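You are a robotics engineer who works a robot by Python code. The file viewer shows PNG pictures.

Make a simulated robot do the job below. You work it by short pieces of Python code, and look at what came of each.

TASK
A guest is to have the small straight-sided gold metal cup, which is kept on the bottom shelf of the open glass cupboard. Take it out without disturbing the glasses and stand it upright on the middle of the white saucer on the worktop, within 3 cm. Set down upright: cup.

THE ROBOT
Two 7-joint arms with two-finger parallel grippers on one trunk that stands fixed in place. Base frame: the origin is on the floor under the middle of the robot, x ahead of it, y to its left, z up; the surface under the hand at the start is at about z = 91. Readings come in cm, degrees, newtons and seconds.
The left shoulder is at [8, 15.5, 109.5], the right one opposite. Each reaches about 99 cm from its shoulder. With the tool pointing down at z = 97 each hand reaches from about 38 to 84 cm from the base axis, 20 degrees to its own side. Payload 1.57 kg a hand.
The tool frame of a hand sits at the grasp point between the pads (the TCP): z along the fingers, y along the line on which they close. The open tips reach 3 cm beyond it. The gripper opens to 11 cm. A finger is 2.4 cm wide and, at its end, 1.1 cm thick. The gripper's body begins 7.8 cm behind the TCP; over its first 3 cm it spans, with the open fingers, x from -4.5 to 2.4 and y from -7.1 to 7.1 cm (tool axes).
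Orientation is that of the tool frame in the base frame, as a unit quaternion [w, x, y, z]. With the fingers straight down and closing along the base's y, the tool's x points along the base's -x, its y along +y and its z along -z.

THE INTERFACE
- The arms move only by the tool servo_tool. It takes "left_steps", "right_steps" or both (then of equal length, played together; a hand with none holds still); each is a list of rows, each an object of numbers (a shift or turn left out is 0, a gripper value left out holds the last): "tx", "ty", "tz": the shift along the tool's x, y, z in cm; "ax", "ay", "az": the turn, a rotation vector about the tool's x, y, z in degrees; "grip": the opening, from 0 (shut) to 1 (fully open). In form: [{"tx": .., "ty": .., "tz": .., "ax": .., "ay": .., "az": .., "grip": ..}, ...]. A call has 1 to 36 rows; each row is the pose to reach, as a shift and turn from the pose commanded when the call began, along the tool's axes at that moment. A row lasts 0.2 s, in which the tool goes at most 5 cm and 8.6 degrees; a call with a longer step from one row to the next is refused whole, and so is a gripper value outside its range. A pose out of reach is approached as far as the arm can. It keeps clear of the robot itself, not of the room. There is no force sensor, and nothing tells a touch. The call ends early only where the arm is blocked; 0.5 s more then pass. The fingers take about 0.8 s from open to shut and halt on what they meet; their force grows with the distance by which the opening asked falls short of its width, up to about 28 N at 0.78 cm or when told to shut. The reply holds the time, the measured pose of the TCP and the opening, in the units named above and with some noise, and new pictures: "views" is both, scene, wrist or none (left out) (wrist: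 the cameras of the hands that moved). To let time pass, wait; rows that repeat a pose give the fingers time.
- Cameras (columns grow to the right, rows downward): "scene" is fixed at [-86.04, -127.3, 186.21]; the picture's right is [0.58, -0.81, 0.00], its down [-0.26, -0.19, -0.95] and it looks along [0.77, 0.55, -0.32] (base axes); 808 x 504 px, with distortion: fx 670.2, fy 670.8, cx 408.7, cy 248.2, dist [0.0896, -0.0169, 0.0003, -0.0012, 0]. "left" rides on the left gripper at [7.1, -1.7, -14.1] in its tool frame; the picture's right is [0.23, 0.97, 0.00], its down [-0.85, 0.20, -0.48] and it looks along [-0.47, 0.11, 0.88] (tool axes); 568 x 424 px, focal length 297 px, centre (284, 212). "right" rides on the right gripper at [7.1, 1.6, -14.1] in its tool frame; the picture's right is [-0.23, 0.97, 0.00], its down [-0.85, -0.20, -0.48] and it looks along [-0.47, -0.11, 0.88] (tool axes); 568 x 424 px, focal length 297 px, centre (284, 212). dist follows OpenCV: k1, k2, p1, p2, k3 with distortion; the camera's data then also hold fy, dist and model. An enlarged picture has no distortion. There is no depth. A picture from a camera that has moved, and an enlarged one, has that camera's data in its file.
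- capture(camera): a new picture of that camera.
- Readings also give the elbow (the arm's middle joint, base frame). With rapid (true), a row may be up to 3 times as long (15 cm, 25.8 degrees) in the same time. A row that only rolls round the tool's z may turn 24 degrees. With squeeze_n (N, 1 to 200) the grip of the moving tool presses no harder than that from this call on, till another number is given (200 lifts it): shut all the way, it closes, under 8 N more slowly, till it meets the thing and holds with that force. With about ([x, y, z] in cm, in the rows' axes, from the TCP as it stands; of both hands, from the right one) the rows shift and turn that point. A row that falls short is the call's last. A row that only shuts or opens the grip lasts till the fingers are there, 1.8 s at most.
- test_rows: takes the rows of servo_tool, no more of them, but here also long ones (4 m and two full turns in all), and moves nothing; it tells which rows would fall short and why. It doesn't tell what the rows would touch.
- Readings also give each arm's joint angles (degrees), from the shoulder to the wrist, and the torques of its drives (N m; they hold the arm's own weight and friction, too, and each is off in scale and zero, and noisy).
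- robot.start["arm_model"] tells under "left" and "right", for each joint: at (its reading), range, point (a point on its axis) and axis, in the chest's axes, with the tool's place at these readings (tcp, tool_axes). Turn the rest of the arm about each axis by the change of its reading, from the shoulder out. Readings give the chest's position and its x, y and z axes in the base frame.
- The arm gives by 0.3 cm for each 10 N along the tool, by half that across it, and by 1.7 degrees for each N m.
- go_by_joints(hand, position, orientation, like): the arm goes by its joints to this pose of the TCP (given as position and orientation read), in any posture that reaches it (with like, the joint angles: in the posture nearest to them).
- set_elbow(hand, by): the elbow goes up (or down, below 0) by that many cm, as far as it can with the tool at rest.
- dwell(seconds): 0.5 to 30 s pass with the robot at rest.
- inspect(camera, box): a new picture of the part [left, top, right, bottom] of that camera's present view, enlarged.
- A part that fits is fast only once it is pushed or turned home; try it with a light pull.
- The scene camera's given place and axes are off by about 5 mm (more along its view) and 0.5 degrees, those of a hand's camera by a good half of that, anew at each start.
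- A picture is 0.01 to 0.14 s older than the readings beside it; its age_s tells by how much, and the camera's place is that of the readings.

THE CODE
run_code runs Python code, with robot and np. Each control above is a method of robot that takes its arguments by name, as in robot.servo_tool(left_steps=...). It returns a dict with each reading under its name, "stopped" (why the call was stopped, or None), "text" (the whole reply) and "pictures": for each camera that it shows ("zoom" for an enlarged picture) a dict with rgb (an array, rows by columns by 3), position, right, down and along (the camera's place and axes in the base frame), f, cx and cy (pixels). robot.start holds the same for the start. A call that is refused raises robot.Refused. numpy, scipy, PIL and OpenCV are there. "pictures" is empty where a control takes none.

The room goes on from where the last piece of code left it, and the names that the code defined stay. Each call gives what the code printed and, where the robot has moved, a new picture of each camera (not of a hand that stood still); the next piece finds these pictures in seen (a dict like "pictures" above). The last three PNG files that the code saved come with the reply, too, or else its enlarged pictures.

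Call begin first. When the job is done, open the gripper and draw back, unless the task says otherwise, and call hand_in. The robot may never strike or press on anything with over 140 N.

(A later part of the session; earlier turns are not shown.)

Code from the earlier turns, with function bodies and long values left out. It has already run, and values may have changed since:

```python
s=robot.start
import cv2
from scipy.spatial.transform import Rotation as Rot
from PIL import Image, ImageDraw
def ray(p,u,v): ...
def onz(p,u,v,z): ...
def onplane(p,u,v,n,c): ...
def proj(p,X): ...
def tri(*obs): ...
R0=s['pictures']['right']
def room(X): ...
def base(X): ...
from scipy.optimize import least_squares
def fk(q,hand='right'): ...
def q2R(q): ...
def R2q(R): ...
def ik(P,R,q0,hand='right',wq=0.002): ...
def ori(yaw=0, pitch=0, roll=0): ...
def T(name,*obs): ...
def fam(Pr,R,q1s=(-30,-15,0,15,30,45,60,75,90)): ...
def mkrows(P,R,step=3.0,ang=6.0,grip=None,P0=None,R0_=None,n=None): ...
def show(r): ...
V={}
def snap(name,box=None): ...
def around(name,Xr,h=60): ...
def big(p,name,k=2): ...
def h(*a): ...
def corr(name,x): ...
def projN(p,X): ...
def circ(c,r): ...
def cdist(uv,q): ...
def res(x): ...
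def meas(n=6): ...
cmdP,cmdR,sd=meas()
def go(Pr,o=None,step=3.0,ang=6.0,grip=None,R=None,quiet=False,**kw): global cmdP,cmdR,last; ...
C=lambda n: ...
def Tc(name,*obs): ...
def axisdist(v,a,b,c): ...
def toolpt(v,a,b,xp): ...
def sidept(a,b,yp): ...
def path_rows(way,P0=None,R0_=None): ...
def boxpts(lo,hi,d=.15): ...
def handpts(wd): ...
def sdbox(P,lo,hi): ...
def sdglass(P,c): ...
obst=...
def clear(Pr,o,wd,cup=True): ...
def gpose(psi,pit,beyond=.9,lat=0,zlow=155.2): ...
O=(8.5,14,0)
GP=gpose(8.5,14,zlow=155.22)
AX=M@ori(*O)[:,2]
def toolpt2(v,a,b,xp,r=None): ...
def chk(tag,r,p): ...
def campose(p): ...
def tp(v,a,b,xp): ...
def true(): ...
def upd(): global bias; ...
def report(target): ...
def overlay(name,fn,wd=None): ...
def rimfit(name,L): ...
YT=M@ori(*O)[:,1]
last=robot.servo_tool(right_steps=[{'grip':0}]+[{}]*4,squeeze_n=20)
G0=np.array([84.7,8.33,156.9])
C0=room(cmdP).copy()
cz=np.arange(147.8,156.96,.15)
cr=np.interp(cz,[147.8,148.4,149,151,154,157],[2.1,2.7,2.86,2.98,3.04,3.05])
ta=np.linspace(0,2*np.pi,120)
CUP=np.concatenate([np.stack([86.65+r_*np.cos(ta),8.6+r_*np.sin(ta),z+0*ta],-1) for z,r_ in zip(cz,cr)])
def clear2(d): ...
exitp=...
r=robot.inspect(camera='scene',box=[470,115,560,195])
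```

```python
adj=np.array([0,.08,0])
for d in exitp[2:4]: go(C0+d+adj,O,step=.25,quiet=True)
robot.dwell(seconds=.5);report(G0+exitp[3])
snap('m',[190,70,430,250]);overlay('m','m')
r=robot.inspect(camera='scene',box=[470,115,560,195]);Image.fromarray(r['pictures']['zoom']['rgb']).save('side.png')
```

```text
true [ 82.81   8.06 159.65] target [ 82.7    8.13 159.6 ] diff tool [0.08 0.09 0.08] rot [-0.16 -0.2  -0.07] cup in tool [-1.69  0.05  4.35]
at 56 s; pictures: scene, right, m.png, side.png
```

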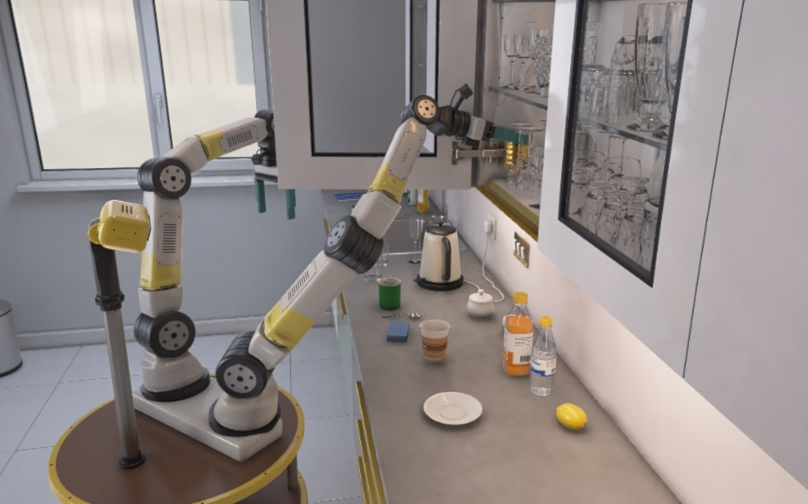

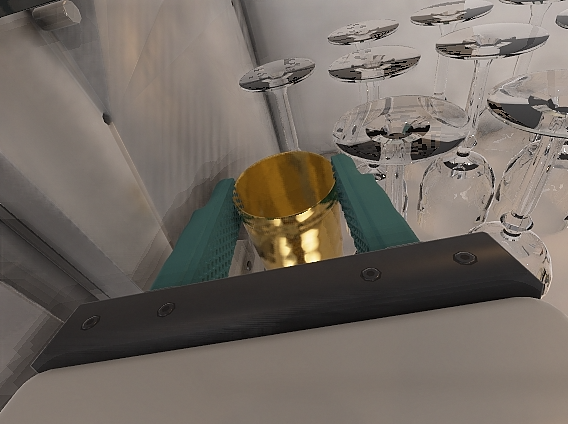

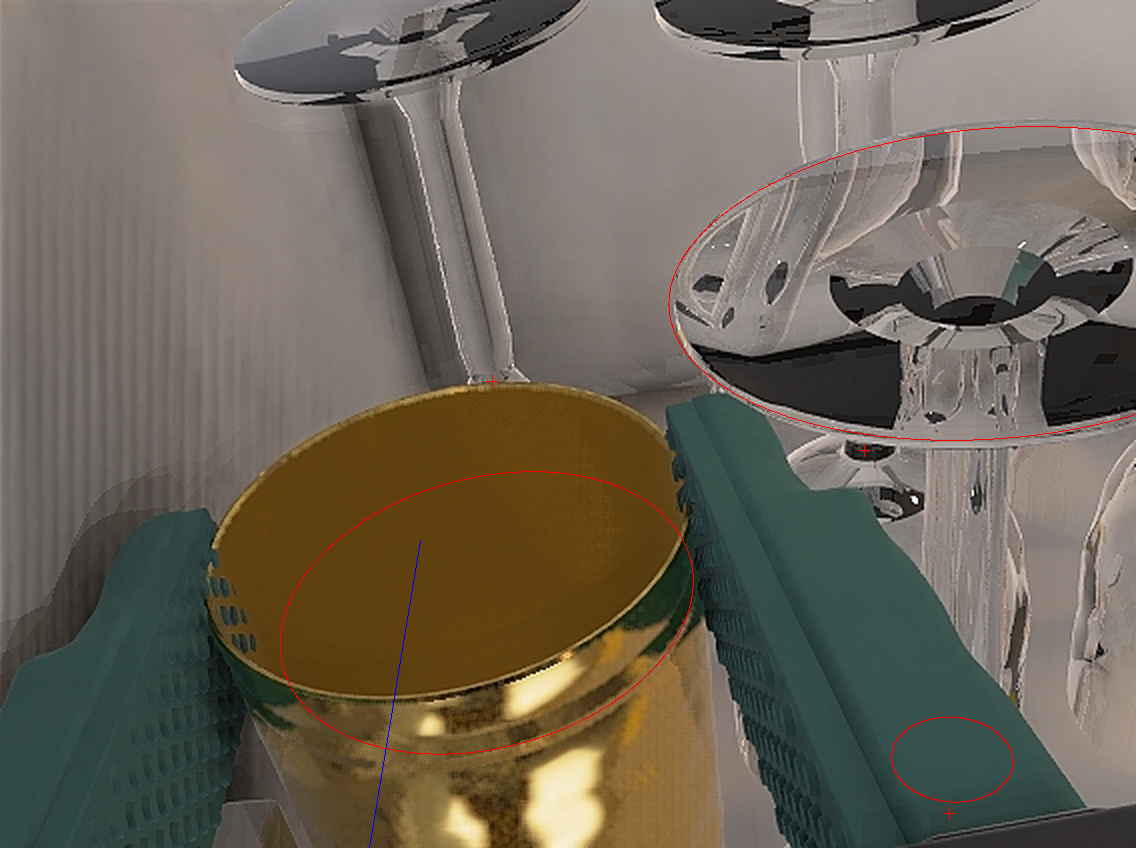

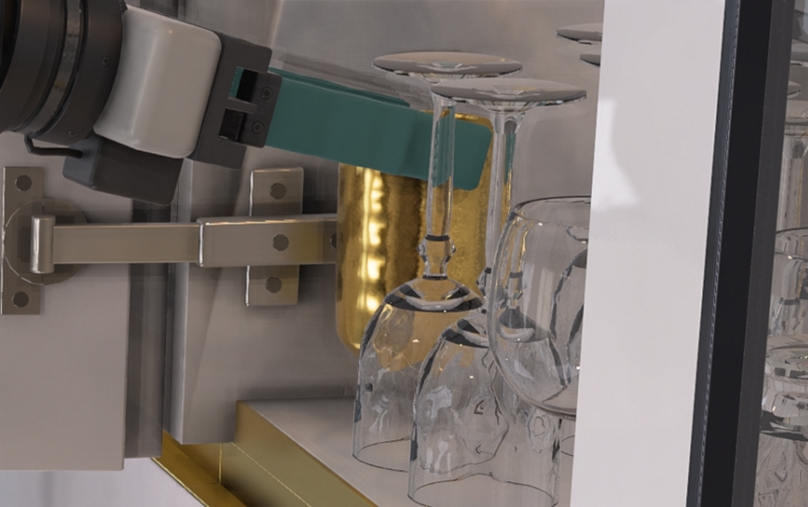

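```python
adj=np.array([0,.12,0])
for d in exitp[4:8]: go(C0+d+adj,O,step=.25,quiet=True)
for d in exitp[8:]: go(C0+d+adj,O,step=.6,quiet=True)
last=robot.dwell(seconds=.5);show(last)
snap('n',[190,70,430,250]);big(V['n'],'n')
r=robot.inspect(camera='scene',box=[470,115,560,195]);Image.fromarray(r['pictures']['zoom']['rgb']).save('side.png')
r=robot.inspect(camera='scene',box=[410,100,520,190]);V['zs3']=r['pictures']['zoom'];Image.fromarray(r['pictures']['zoom']['rgb']).save('side2.png')
```

```text
stopped None t 66.5 TCP [ 70.86   3.42 160.03] w 5.86 elbow [ 35.89 -20.73 140.24] q [-89.7, -33.4, -45.1, 71.8, -99.1, 78.6, -140.5] tau [-0.55, 13.21, 5.45, -3.98, -1.03, -1.32, -0.04]
  err pos [ 0.19 -0.08  0.06] rot [-0.01 -0.32 -0.19]
at 66 s; pictures: scene, right, n.png, side.png, side2.png
```

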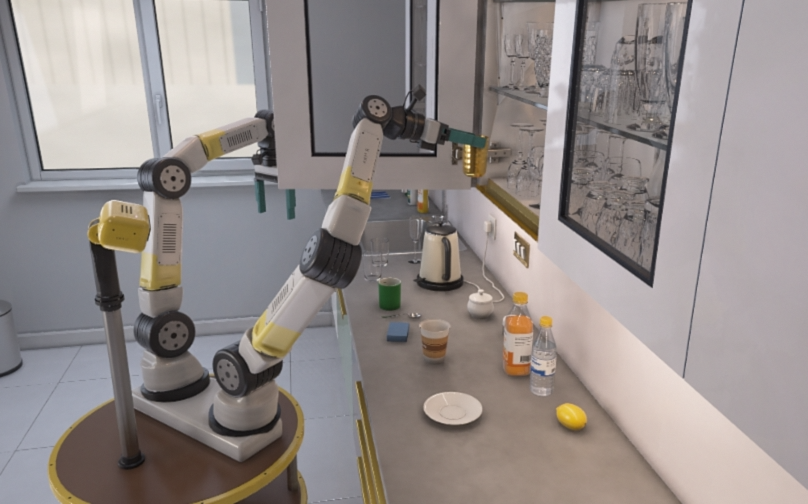

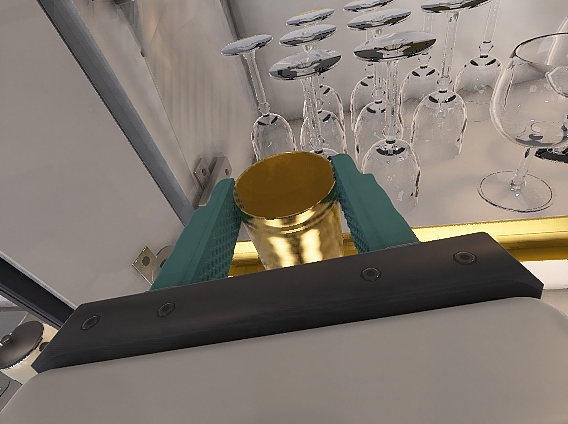

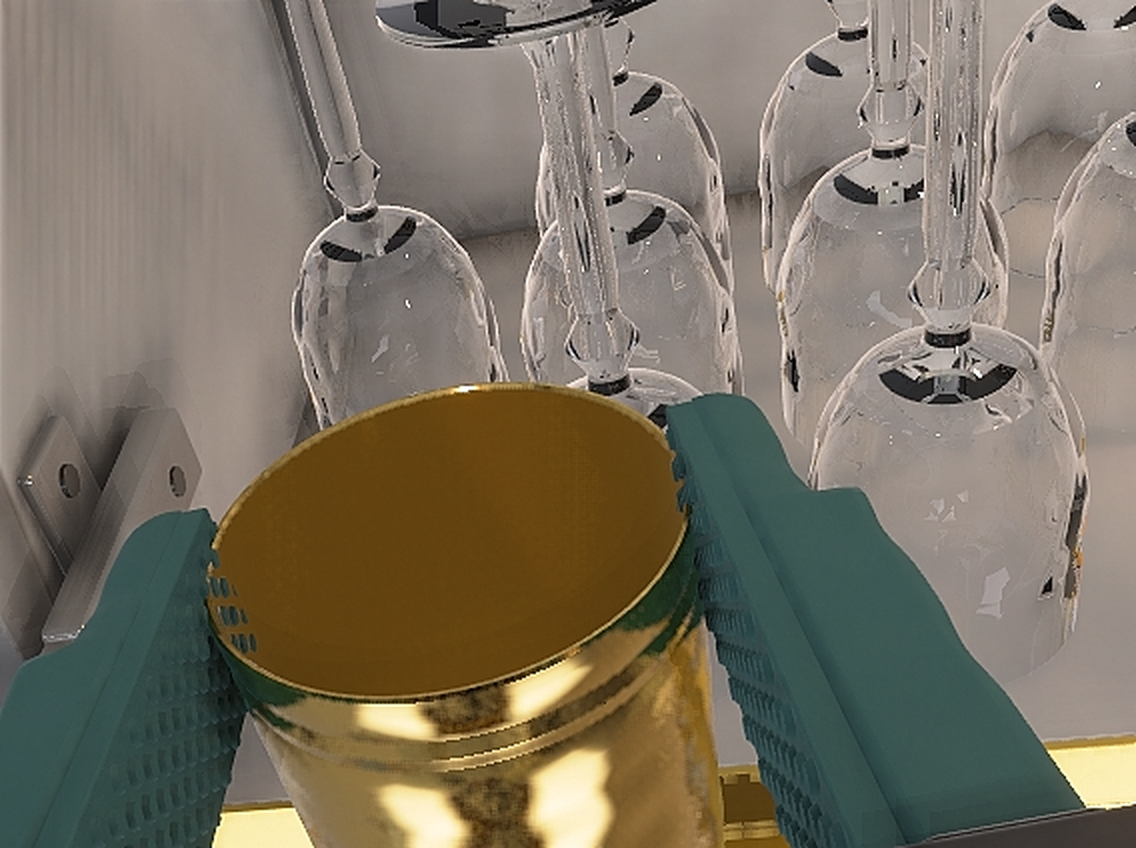

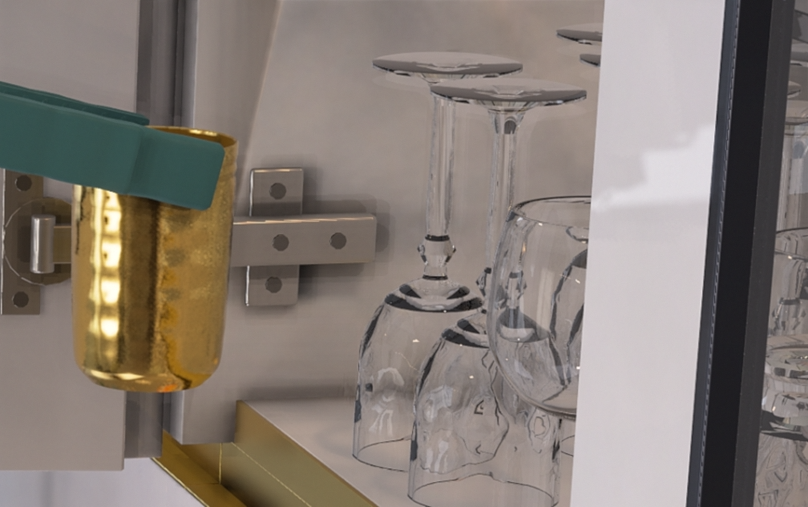

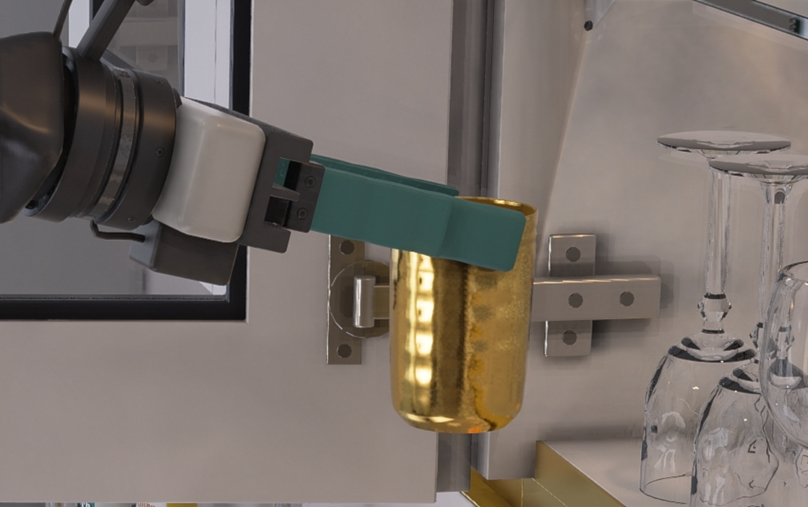

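```python
rg=np.array(s['arm_model']['right']['range'])
def sim(way,q,n=8,verbose=True):
    q=np.array(q,float);P0,R0_,_=fk(q)
    for Pr,o in way:
        P1=base(Pr);R1_=ori(*o);rv=Rot.from_matrix(R0_.T@R1_).as_rotvec()
        for t in np.linspace(0,1,n+1)[1:]:
            q,e=ik(P0+(P1-P0)*t,R0_@Rot.from_rotvec(rv*t).as_matrix(),q,wq=.01)
        P0,R0_=P1,R1_
        if verbose: print('  ',Pr,o,q.round(0),'e',round(e,2),'elbow',room(fk(q)[2][3]).round(0))
    return q
qc=last['right_joint angles']
for yw in (-60,-45,-25,0,45):
    way=[([66,-4,158],(0,14,0)),([64,-8,146],(yw*.3,14,0)),([64,-8,132],(yw*.6,14,0)),([64,-6,118],(yw*.85,14,0)),([64,-5,108],(yw,14,0)),([64,-5,101],(yw,14,0))]
    print(yw,robot.test_rows(right_steps=path_rows(way))['text']);sim(way,qc)
```

```text
-60 every row is in reach
   [66, -4, 158] (0, 14, 0) [ -76.  -38.  -33.   84. -103.   87. -134.] e 0.0 elbow [ 33. -26. 139.]
   [64, -8, 146] (-18.0, 14, 0) [ -67.  -43.  -36.  109. -110.   97. -110.] e 0.0 elbow [ 31. -30. 136.]
   [64, -8, 132] (-36.0, 14, 0) [ -71.  -36.  -56.  124. -112.  107.  -79.] e 0.0 elbow [ 32. -27. 138.]
   [64, -6, 118] (-51.0, 14, 0) [-101.  -30.  -98.  128. -104.  112.  -47.] e 0.01 elbow [ 39. -17. 140.]
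   [64, -5, 108] (-60, 14, 0) [-124.  -36. -127.  125.  -98.  112.  -29.] e 0.0 elbow [ 45. -10. 136.]
   [64, -5, 101] (-60, 14, 0) [-126.  -44. -133.  125. -101.  112.  -22.] e 0.77 elbow [ 49. -10. 132.]
-45 every row is in reach
   [66, -4, 158] (0, 14, 0) [ -76.  -38.  -33.   84. -103.   87. -134.] e 0.0 elbow [ 33. -26. 139.]
   [64, -8, 146] (-13.5, 14, 0) [ -67.  -46.  -34.  110. -110.   95. -113.] e 0.0 elbow [ 31. -32. 135.]
   [64, -8, 132] (-27.0, 14, 0) [ -68.  -44.  -50.  128. -115.  103.  -86.] e 0.0 elbow [ 32. -31. 135.]
   [64, -6, 118] (-38.25, 14, 0) [ -88.  -39.  -82.  136. -116.  112.  -56.] e 0.0 elbow [ 39. -24. 136.]
   [64, -5, 108] (-45, 14, 0) [-111.  -38. -113.  135. -112.  112.  -34.] e 0.0 elbow [ 44. -16. 135.]
   [64, -5, 101] (-45, 14, 0) [-120.  -44. -128.  136. -115.  112.  -24.] e 0.0 elbow [ 48. -13. 132.]
-25 right hand would fall short: row 5, 6 (row 5: joint 4 at its end (1 is at the shoulder); short by 4.5 cm and 1.0 degrees; no clear posture reaches the last pose from here; it does with the tool turned by [-14.0, -5.0, 0.0] degrees about the base axes)
   [66, -4, 158] (0, 14, 0) [ -76.  -38.  -33.   84. -103.   87. -134.] e 0.0 elbow [ 33. -26. 139.]
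   [64, -8, 146] (-7.5, 14, 0) [ -67.  -49.  -31.  110. -109.   91. -118.] e 0.0 elbow [ 32. -33. 133.]
   [64, -8, 132] (-15.0, 14, 0) [ -66.  -53.  -43.  131. -118.   96.  -97.] e 0.0 elbow [ 32. -35. 130.]
   [64, -6, 118] (-21.25, 14, 0) [ -76.  -52.  -68.  144. -129.  105.  -72.] e 0.19 elbow [ 38. -32. 130.]
   [64, -5, 108] (-25, 14, 0) [ -92.  -52.  -94.  144. -135.  112.  -55.] e 1.78 elbow [ 44. -26. 128.]
   [64, -5, 101] (-25, 14, 0) [-102.  -52. -115.  144. -141.  112.  -42.] e 2.0 elbow [ 48. -22. 127.]
0 right hand would fall short: row 4, 5, 6 (row 4: joint 4 at its end (1 is at the shoulder); short by 2.0 cm and 0.0 degrees; no clear posture reaches the last pose from here; it does with the tool turned by [5.0, -5.0, 29.0] degrees about the base axes)
   [66, -4, 158] (0, 14, 0) [ -76.  -38.  -33.   84. -103.   87. -134.] e 0.0 elbow [ 33. -26. 139.]
   [64, -8, 146] (0.0, 14, 0) [ -68.  -54.  -29.  110. -106.   88. -124.] e 0.0 elbow [ 33. -35. 131.]
   [64, -8, 132] (0.0, 14, 0) [ -65.  -66.  -37.  132. -116.   86. -112.] e 0.0 elbow [ 33. -39. 123.]
   [64, -6, 118] (0.0, 14, 0) [ -68.  -73.  -54.  144. -131.   87. -102.] e 2.26 elbow [ 35. -39. 117.]
   [64, -5, 108] (0, 14, 0) [ -72.  -79.  -72.  144. -147.   85.  -99.] e 5.8 elbow [ 38. -38. 112.]
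   [64, -5, 101] (0, 14, 0) [ -72.  -74.  -91.  144. -161.   80.  -85.] e 6.57 elbow [ 38. -38. 114.]
45 every row is in reach
   [66, -4, 158] (0, 14, 0) [ -76.  -38.  -33.   84. -103.   87. -134.] e 0.0 elbow [ 33. -26. 139.]
   [64, -8, 146] (13.5, 14, 0) [ -71.  -61.  -25.  109. -100.   82. -137.] e 0.0 elbow [ 34. -36. 126.]
   [64, -8, 132] (27.0, 14, 0) [ -66.  -81.  -31.  125.  -98.   69. -145.] e 0.01 elbow [ 33. -41. 113.]
   [64, -6, 118] (38.25, 14, 0) [ -48.  -81.  -58.  135.  -94.   33. -156.] e 0.0 elbow [ 22. -44. 113.]
   [64, -5, 108] (45, 14, 0) [ -44.  -74.  -81.  136.  -92.    9. -169.] e 0.2 elbow [ 21. -44. 117.]
   [64, -5, 101] (45, 14, 0) [ -45.  -81.  -90.  136. -108.    8. -164.] e 0.02 elbow [ 21. -44. 111.]
at 66 s; pictures: scene
```

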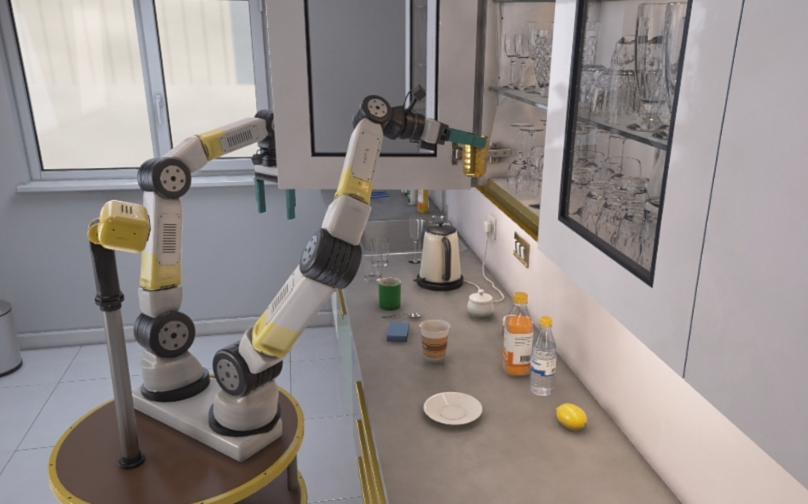

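```python
r=robot.inspect(camera='scene',box=[405,375,501,440]);V['zs4']=r['pictures']['zoom'];big(V['zs4'],'zs4',1)
V['r0']=R0
Image.fromarray(R0['rgb']).crop((240,175,336,263)).resize((960,880),Image.BICUBIC).save('r0s.png')
```

```text
at 66 s; pictures: zs4.png, r0s.png
```

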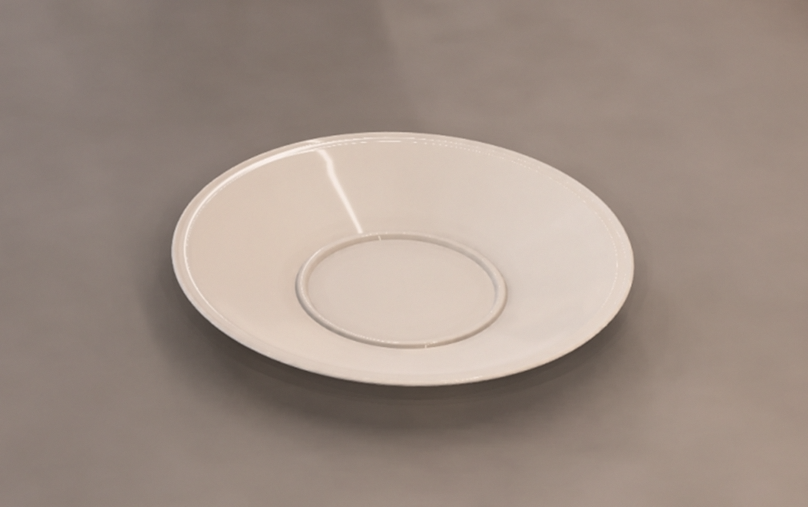

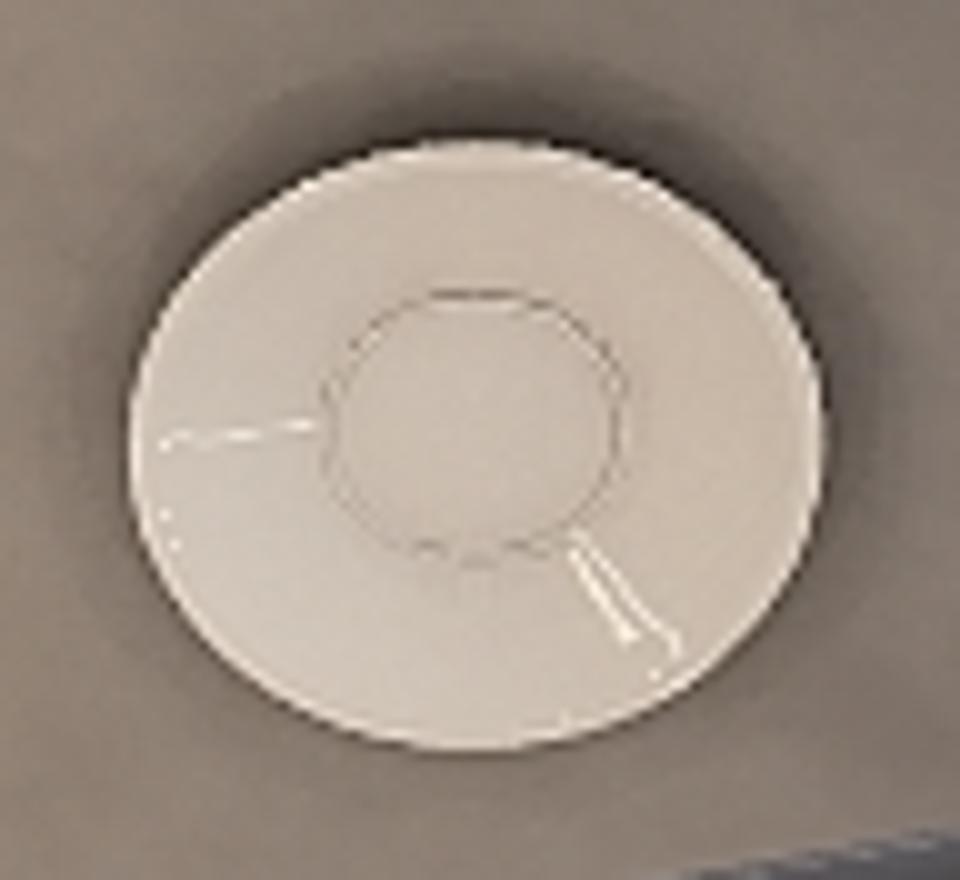

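```python
k=lambda a,b:(240+(a+.5)/10-.5,175+(b+.5)/10-.5)
sauc_rim={'zs4':[(172,250),(634,268),(395,132),(412,386),(230,170),(580,183),(240,340),(570,350)],'r0':[k(128,450),k(825,440),k(480,138),k(475,752),k(230,228),k(730,230),k(230,665),k(730,655)]}
sauc_well={'zs4':[(296,285),(507,293),(395,233),(410,348)],'r0':[k(322,430),k(630,420),k(475,287),k(478,565)]}
def fitsaucer():
    def f(x):
        r=[]
        for D,z,rad in ((sauc_rim,x[2],x[3]),(sauc_well,x[4],x[5])):
            for v,L in D.items():
                p=C(v);uv=projN(p,circ([x[0],x[1],z],rad));w=(1.0 if not v.startswith('zs') else .3)*np.linalg.norm(p['position']-base([65,-5,92]))/p['f']
                r+=[cdist(uv,np.array(q))*w for q in L]
        return r
    so=least_squares(f,[65,-6,93,7,91.8,3]);print(so.x,'rms',np.std(so.fun));return so.x
SA=fitsaucer()
print(Tc('well',('zs4',402,290),('r0',*k(476,426))))
go([66,-4,158],(0,14,0),step=1.2,ang=2)
go([64,-8,146],(-14,14,0),step=1.5,ang=2.5)
go([62,-6,134],(-28,14,0),step=1.5,ang=2.5)
```

```text
[66.36 -6.35 93.44  7.47 92.05  3.39] rms 0.043300314443476866
well [66.4  -6.38 92.06] [0.12, 0.12]
[66.4  -6.38 92.06]
stopped None t 68.6 TCP [ 66.12  -4.11 157.92] w 5.86 elbow [ 32.56 -26.59 138.34] q [-75.0, -38.1, -32.3, 84.2, -102.1, 86.2, -134.6] tau [-0.55, 13.71, 4.9, -4.77, -1.07, -1.13, -0.09]
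  err pos [ 0.12 -0.11 -0.08] rot [ 0.21 -0.23 -0.29]
stopped None t 70.9 TCP [ 64.28  -7.97 145.95] w 5.86 elbow [ 31.07 -31.4  135.43] q [-66.4, -45.1, -33.7, 109.5, -109.5, 94.6, -113.1] tau [-0.39, 12.68, 6.12, -6.46, -1.38, -0.65, -0.08]
  err pos [ 0.28  0.03 -0.05] rot [-0.17 -0.21 -0.09]
stopped None t 73.7 TCP [ 62.13  -5.89 133.95] w 5.86 elbow [ 28.23 -27.68 139.97] q [-59.6, -34.3, -44.1, 126.6, -106.8, 97.4, -82.5] tau [-0.3, 8.72, 5.19, -7.68, -1.58, 0.16, -0.06]
  err pos [ 0.13  0.11 -0.05] rot [ 0.16 -0.05 -0.42]
at 74 s; pictures: scene, right
```

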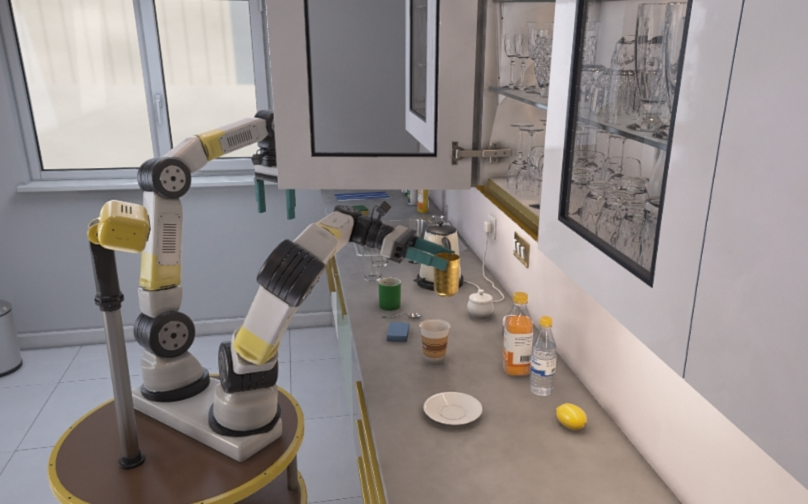

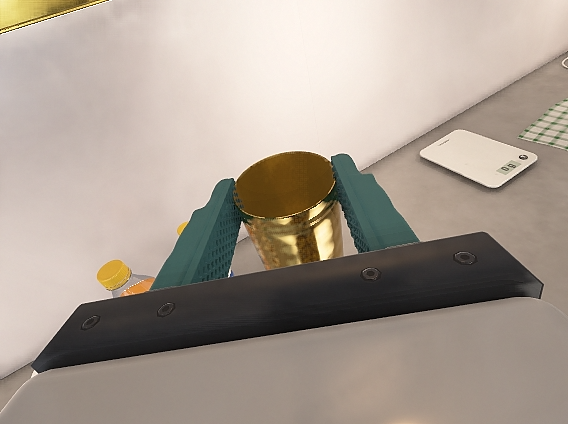

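```python
def place(yw,z,off=(0,0)):
    hd=np.array([np.cos(np.radians(yw)),np.sin(np.radians(yw))]);return np.r_[SA[:2]-1.95*hd+off,z]
for yw in (-44,-48,-52):
    way=[([64,-5,120],(-38,13,0)),(place(yw,111),(yw,13,0)),(place(yw,106),(yw,13,0)),(place(yw,100.3),(yw,13,0))]
    print(yw,robot.test_rows(right_steps=path_rows(way))['text']);sim(way,last['right_joint angles'])
YW=-46
go([64,-5,120],(-38,13,0),step=1.5,ang=2.5)
go(place(YW,111),(YW,13,0),step=1.2,ang=2)
go(place(YW,106),(YW,13,0),step=.8,ang=2)
last=robot.dwell(seconds=.5)
r=robot.inspect(camera='scene',box=[370,320,540,440]);V['zs5']=r['pictures']['zoom']
```

```text
-44 every row is in reach
   [64, -5, 120] (-38, 13, 0) [ -85.  -20.  -86.  134. -108.   95.  -51.] e 0.01 elbow [ 32. -17. 144.]
   [ 64.96  -5.   111.  ] (-44, 13, 0) [-107.  -35. -109.  134. -113.  110.  -39.] e 0.0 elbow [ 43. -16. 137.]
   [ 64.96  -5.   106.  ] (-44, 13, 0) [-113.  -41. -118.  135. -116.  112.  -33.] e 0.0 elbow [ 46. -15. 134.]
   [ 64.96  -5.   100.3 ] (-44, 13, 0) [-120.  -46. -130.  135. -118.  112.  -25.] e 0.0 elbow [ 49. -13. 131.]
-48 every row is in reach
   [64, -5, 120] (-38, 13, 0) [ -85.  -20.  -86.  134. -108.   95.  -51.] e 0.01 elbow [ 32. -17. 144.]
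   [ 65.06  -4.9  111.  ] (-48, 13, 0) [-111.  -36. -112.  131. -109.  112.  -38.] e 0.0 elbow [ 43. -15. 137.]
   [ 65.06  -4.9  106.  ] (-48, 13, 0) [-117.  -40. -122.  132. -111.  112.  -31.] e 0.0 elbow [ 46. -14. 134.]
   [ 65.06  -4.9  100.3 ] (-48, 13, 0) [-123.  -45. -132.  132. -114.  112.  -23.] e 0.0 elbow [ 49. -11. 131.]
-52 every row is in reach
   [64, -5, 120] (-38, 13, 0) [ -85.  -20.  -86.  134. -108.   95.  -51.] e 0.01 elbow [ 32. -17. 144.]
   [ 65.16  -4.82 111.  ] (-52, 13, 0) [-115.  -35. -117.  128. -106.  112.  -37.] e 0.0 elbow [ 43. -13. 137.]
   [ 65.16  -4.82 106.  ] (-52, 13, 0) [-121.  -39. -125.  129. -107.  112.  -30.] e 0.0 elbow [ 46. -12. 135.]
   [ 65.16  -4.82 100.3 ] (-52, 13, 0) [-126.  -45. -134.  129. -110.  112.  -23.] e 0.0 elbow [ 49. -10. 131.]
stopped None t 76.2 TCP [ 64.04  -5.09 119.9 ] w 5.86 elbow [ 31.03 -16.5  144.44] q [-82.4, -17.8, -85.5, 134.7, -106.7, 91.9, -50.0] tau [-0.43, 8.6, 3.89, -6.47, -1.14, 1.01, -0.07]
  err pos [ 0.04 -0.09 -0.1 ] rot [ 0.15 -0.24 -0.13]
stopped None t 78.2 TCP [ 65.11  -5.18 110.82] w 5.86 elbow [ 41.74 -14.43 138.7 ] q [-111.5, -31.4, -115.3, 133.1, -109.3, 106.5, -37.0] tau [-1.25, 16.45, 5.02, -4.54, -0.91, 1.26, -0.11]
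  err pos [ 0.1  -0.22 -0.18] rot [ 0.21 -0.03 -0.31]
stopped None t 80.0 TCP [ 65.08  -4.79 105.82] w 5.86 elbow [ 45.79 -14.11 134.54] q [-115.5, -39.1, -120.9, 134.2, -113.3, 111.0, -31.3] tau [-1.43, 17.89, 5.45, -4.1, -0.68, 1.34, -0.08]
  err pos [ 0.07  0.16 -0.18] rot [ 0.15 -0.1  -0.36]
at 81 s; pictures: scene, right, 183_zoom.png
```

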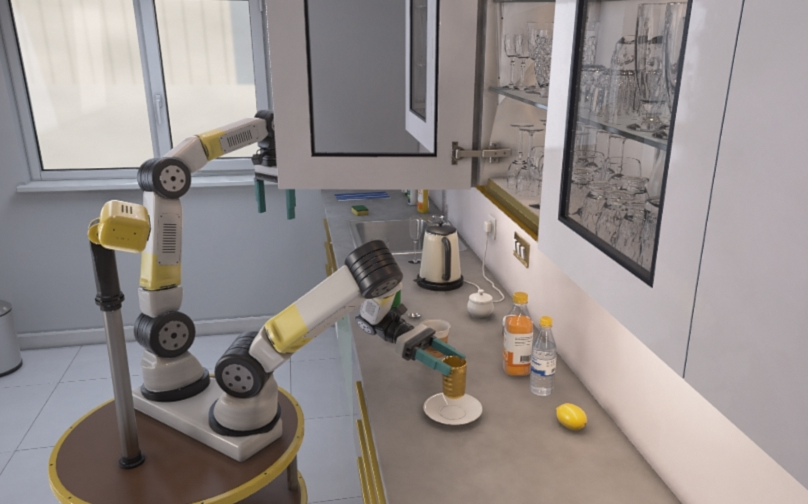

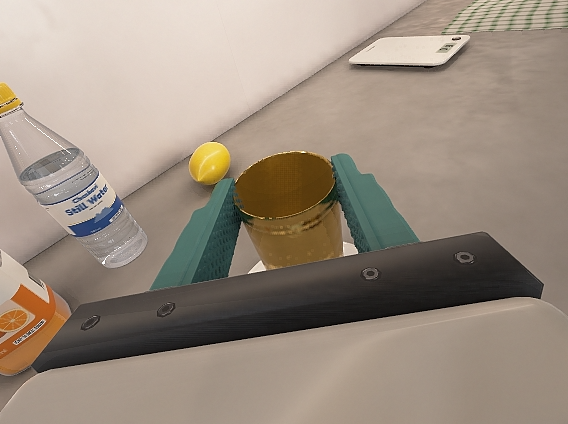

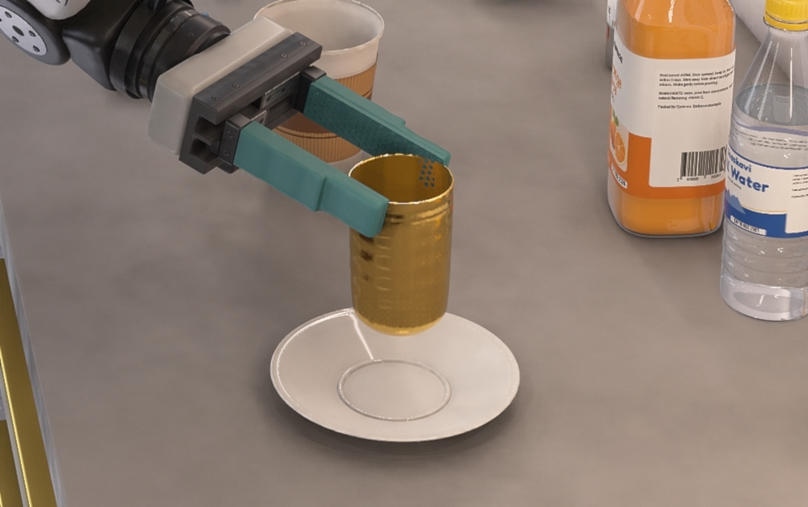

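```python
go(place(YW,102.5),(YW,13,0),step=.5);last=robot.dwell(seconds=.5)
def scene_ov(tag,box=[410,350,500,432]):
    r=robot.inspect(camera='scene',box=box);V['zs_'+tag]=r['pictures']['zoom'];p=C('zs_'+tag)
    Pt,R=true();hd=np.array([np.cos(np.radians(YW)),np.sin(np.radians(YW))]);c=Pt[:2]+1.95*hd
    print('true TCP',Pt,'cup axis',c,'off',c-SA[:2],'bottom z',Pt[2]-9.1)
    im=Image.fromarray(p['rgb']);im=im.resize((im.width*3//2,im.height*3//2),Image.LANCZOS);d=ImageDraw.Draw(im)
    def line(Pb,col):
        uv=(projN(p,np.array(Pb))+.5)*1.5-.5;d.line([tuple(q) for q in uv],fill=col,width=1)
    line(circ([*c,Pt[2]],3.04),'red');line(circ([*c,Pt[2]-9.1],2.1),'red');line(circ([*c,Pt[2]-8.5],2.7),'red')
    line(circ([*SA[:2],SA[2]],SA[3]),'blue');line(circ([*SA[:2],SA[4]],SA[5]),'blue')
    im.save('so.png')
scene_ov('a')
p=snap('p',[200,170,400,320]);p=C('p');im=Image.fromarray(p['rgb']).resize((1136,848),Image.LANCZOS);d=ImageDraw.Draw(im)
d.line([tuple(q) for q in (projN(p,circ([*SA[:2],SA[2]],SA[3]))+.5)*2-.5],fill='blue');im.save('p.png')
```

```text
stopped None t 82.4 TCP [ 65.05  -5.05 102.36] w 5.86 elbow [ 47.95 -13.77 131.87] q [-117.4, -44.2, -124.8, 134.4, -116.2, 113.3, -27.7] tau [-1.19, 18.78, 5.59, -2.83, -0.59, 1.36, -0.09]
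  err pos [ 0.05 -0.1  -0.14] rot [ 0.26  0.02 -0.37]
true TCP [ 65.13  -5.03 102.45] cup axis [66.49 -6.43] off [ 0.12 -0.08] bottom z 93.34844714801591
at 83 s; pictures: scene, right, so.png, p.png
```

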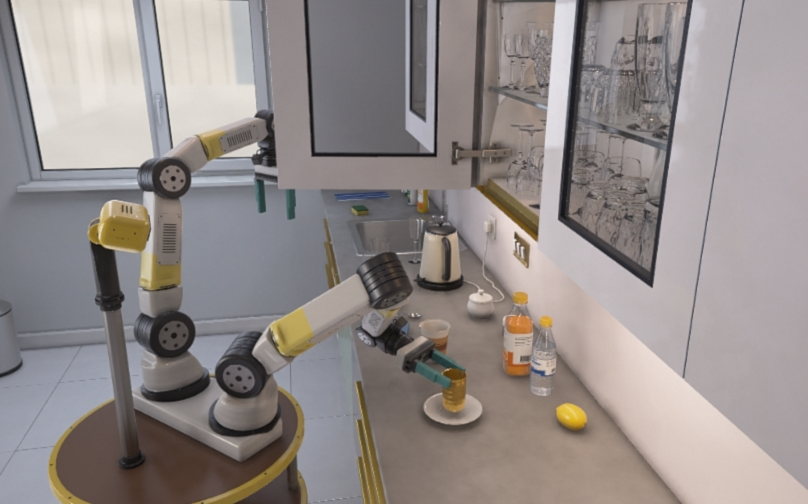

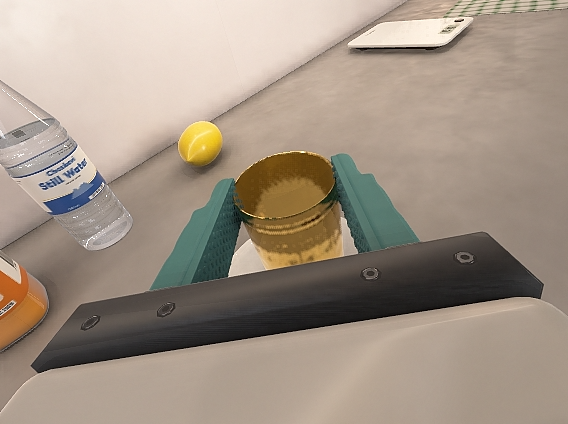

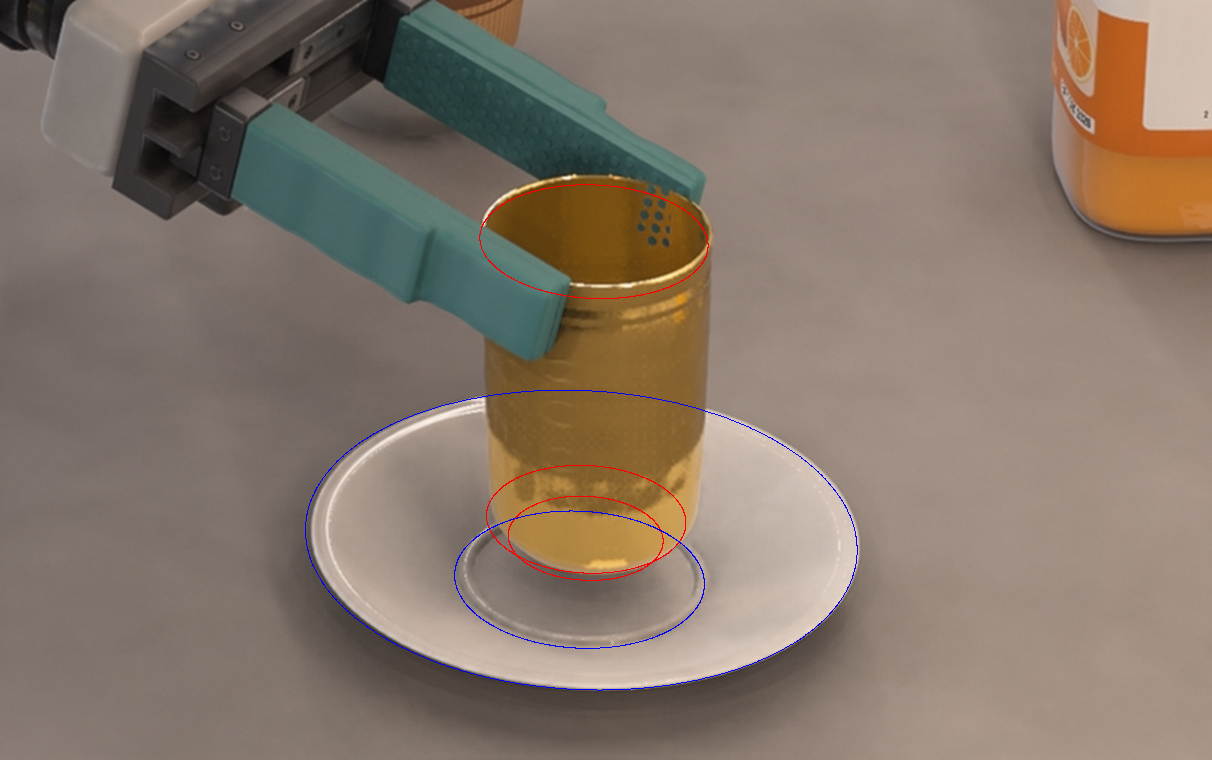

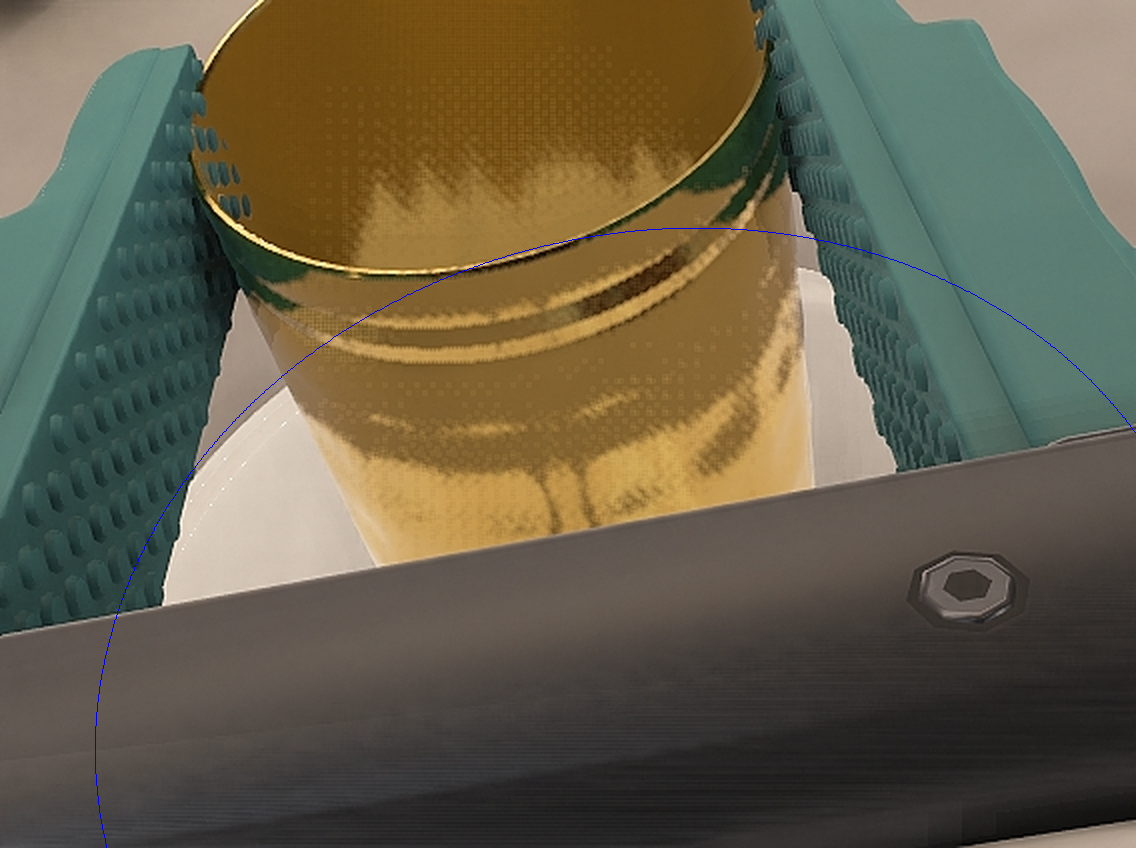

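```python
k15=lambda a,b:((a+.5)/1.5-.5,(b+.5)/1.5-.5)
cup_s=[k15(*q) for q in [(482,228),(712,237),(590,174),(600,288),(530,183),(680,270)]]
cup_h=[h(*q) for q in [(192,160),(255,0),(390,277),(600,236),(720,145),(260,245)]]
sau_s=[k15(*q) for q in [(307,530),(857,550),(600,689),(400,418),(780,442),(400,640),(780,650)]]
sau_h=[h(*q) for q in [(284,388),(240,431),(197,476),(800,268),(824,274)]]
ps=C('zs_a');ph=C('p');pr=C('r0')
def f(x):
    c=x[0:3];sa=x[3:6];o=x[6:8];rad=x[8];r=[]
    uv=projN(ps,circ(c,3.05))+o;r+=[cdist(uv,np.array(q))/25/.05 for q in cup_s]
    uv=projN(ph,circ(c,3.05));r+=[cdist(uv,np.array(q))/48/.05 for q in cup_h]
    uv=projN(ps,circ(sa,rad))+o;r+=[cdist(uv,np.array(q))/24/.05 for q in sau_s]
    uv=projN(ph,circ(sa,rad));r+=[cdist(uv,np.array(q))/29/.05 for q in sau_h]
    uv=projN(pr,circ(sa,rad));r+=[cdist(uv,np.array(q))/4.8/.35 for q in sauc_rim['r0']]
    r+=[(c[2]-102.45)/.1]
    return r
so=least_squares(f,[66.5,-6.4,102.45,*SA[:3],0,0,7.47]);print(so.x,np.round(so.fun,1));print(np.sqrt(np.diag(np.linalg.inv(so.jac.T@so.jac))))
print('saucer minus cup rim',so.x[3:6]-so.x[:3])
# cup tilt from its silhouette in the scene picture
ps2=dict(ps);ps2['cx']=ps['cx']+so.x[6];ps2['cy']=ps['cy']+so.x[7];V['zs_t']=ps2
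def ax2(p,a,b,c):
    o,d=ray(p,a,b);o=room(o);d=room(d);t=(np.array(c)-o[:2])@d[:2]/(d[:2]@d[:2]);P=o+t*d
    return round(float(np.linalg.norm(P[:2]-c)),2),round(float(P[2]),2)
print([ax2(ps2,*k15(*q),so.x[:2]) for q in [(485,350),(489,470),(493,520),(710,300),(706,400),(702,490),(697,525)]])
print([ax2(ph,*h(*q),so.x[:2]) for q in [(245,295),(300,408),(380,565),(797,220),(805,350),(815,485)]])
```

```text
[ 66.63  -6.49 102.46  66.57  -6.06  92.96  -2.14  -7.5    7.47] [ 0.  -0.6  0.3 -0.2  0.6  1.2  0.9 -1.9 -0.6 -1.2  0.3  0.2 -0.3  0.4 -0.8 -0.6  0.6  1.4 -0.5 -0.8  0.4 -0.   0.1  0.2 -0.4  0.4 -0.5 -0.2 -0.6
 -0.2 -0.4  0.2  0.1]
[0.08 0.05 0.08 0.08 0.06 0.08 2.13 2.12 0.02]
saucer minus cup rim [-0.06  0.43 -9.51]
[(2.89, 98.71), (2.71, 95.02), (2.58, 93.47), (3.09, 100.53), (3.07, 97.48), (3.05, 94.71), (2.95, 93.61)]
[(3.03, 100.83), (2.97, 98.95), (2.82, 95.83), (3.08, 99.81), (2.99, 97.71), (2.91, 95.18)]
at 83 s; pictures: none, as the robot has not moved
```

```python
OFF=np.array([-.05,.42]);PIT=14.3
go(place(YW,102.3,OFF),(YW,PIT,0),step=.3,ang=.7,quiet=True)
for z in (101.4,101.0,100.8):
    go(place(YW,z,OFF),(YW,PIT,0),step=.2,quiet=True);last=robot.dwell(seconds=.5)
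    Pt,R=true();print(z,Pt,last['right_position'][2],np.degrees(Rot.from_matrix(cmdR.T@R).as_rotvec()),last['right_joint torques'])
r=robot.inspect(camera='scene',box=[410,350,500,432]);zA=r['pictures']['zoom']
```

```text
101.4 [ 65.02  -4.55 101.32] 101.24 [-0.1   0.29  0.  ] [-1.28, 19.13, 5.34, -2.7, -0.71, 1.51, -0.05]
101.0 [ 65.05  -4.75 100.89] 100.8 [-0.06  0.37  0.11] [-1.79, 18.54, 5.79, -2.95, -0.63, 1.44, -0.03]
100.8 [ 65.07  -4.59 100.75] 100.71 [-0.02  0.3   0.07] [-2.14, 18.88, 5.64, -2.75, -0.63, 1.43, -0.04]
at 88 s; pictures: scene, right, 206_zoom.png
```

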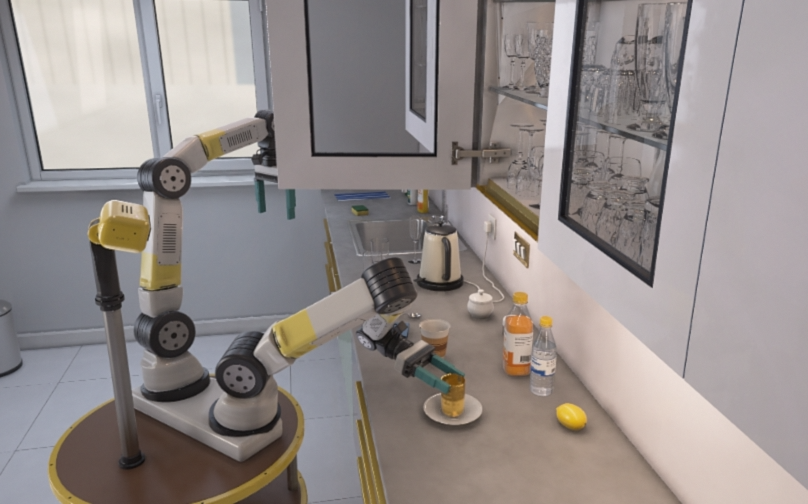

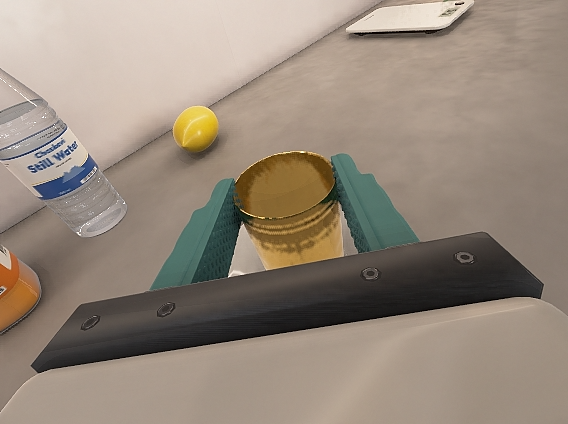

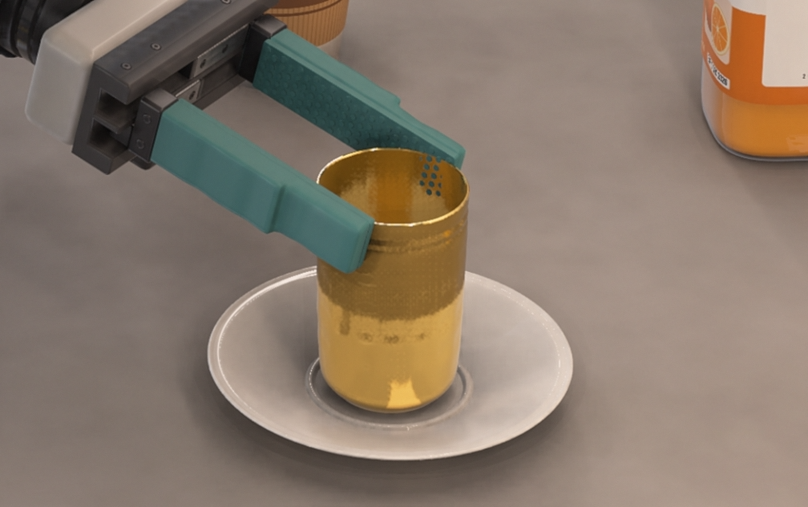

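```python
def shift(a,b,box):
    l,t,r_,bt=box
    A=cv2.cvtColor(a,cv2.COLOR_RGB2GRAY).astype(np.float32);Bm=cv2.cvtColor(b,cv2.COLOR_RGB2GRAY).astype(np.float32)
    m=cv2.matchTemplate(Bm[t-20:bt+20,l-20:r_+20],A[t:bt,l:r_],cv2.TM_CCOEFF_NORMED);_,v,_,(x,y)=cv2.minMaxLoc(m)
    f=lambda m0,m1,m2:.5*(m0-m2)/(m0-2*m1+m2)
    return round(float(x-20+f(*m[y,x-1:x+2])),1),round(float(y-20+f(*m[y-1:y+2,x])),1)
prev=0
for z in (100.65,100.5,100.35,100.2,100.05):
    go(place(YW,z,OFF),(YW,PIT,0),step=.2,quiet=True);last=robot.dwell(seconds=.5)
    zB=robot.inspect(camera='scene',box=[410,350,500,432])['pictures']['zoom']
    sc=shift(zA['rgb'],zB['rgb'],(380,190,480,245));sb=shift(zA['rgb'],zB['rgb'],(100,60,220,170));ss=shift(zA['rgb'],zB['rgb'],(480,300,590,440))
    print(z,last['right_position'][2],'cup',sc,'body',sb,'saucer',ss,last['right_joint torques'],last['right_width'])
    if sc[1]-prev<1.2 or last['right_joint torques'][5]<1.0: break
    prev=sc[1]
```

```text
100.65 100.64 cup (-2.0, 0.8) body (-2.0, 1.5) saucer (-0.1, -0.0) [-1.48, 16.89, 4.37, -1.95, 0.05, 0.64, -0.09] 5.86
at 89 s; pictures: scene, 211_zoom.png
```

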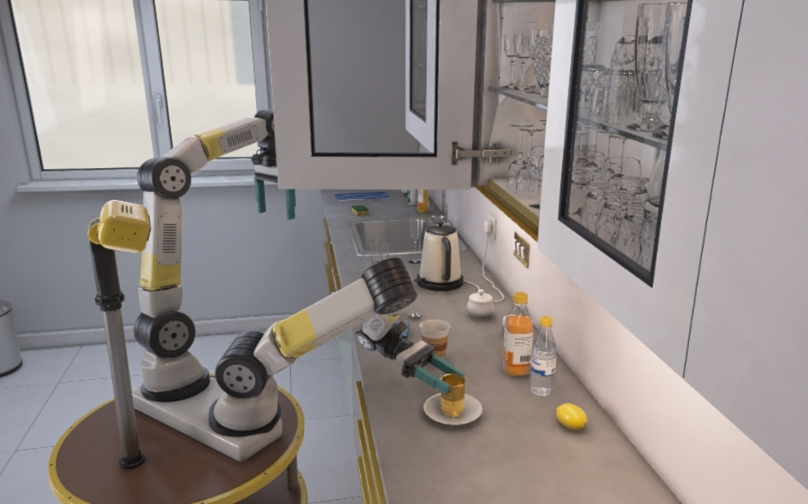

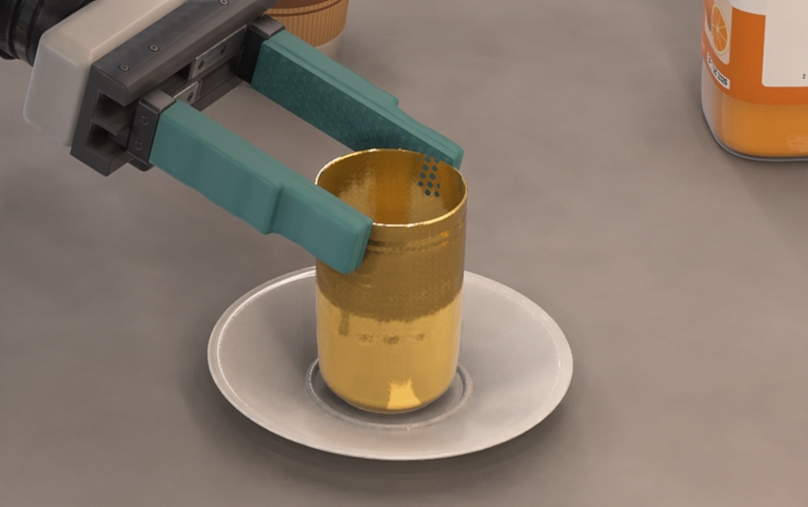

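```python
last=robot.servo_tool(right_steps=[{'grip':g} for g in (.58,.58,.58,.64,.72,.8,.9,1,1)]);show(last)
last=robot.dwell(seconds=1)
r=robot.inspect(camera='scene',box=[410,350,500,432]);zC=r['pictures']['zoom']
print(shift(zB['rgb'],zC['rgb'],(380,190,480,245)))
```

```text
stopped None t 92.6 TCP [ 65.1   -4.64 100.54] w 10.99 elbow [ 49.19 -13.61 130.46] q [-118.3, -46.9, -125.7, 133.7, -116.5, 113.8, -26.1] tau [-1.75, 18.36, 5.59, -2.64, -0.52, 1.15, -0.07]
  err pos [ 0.14 -0.11 -0.11] rot [-0.15 -0.06  0.01]
(1.5, 0.0)
at 94 s; pictures: scene, right, 215_zoom.png
```

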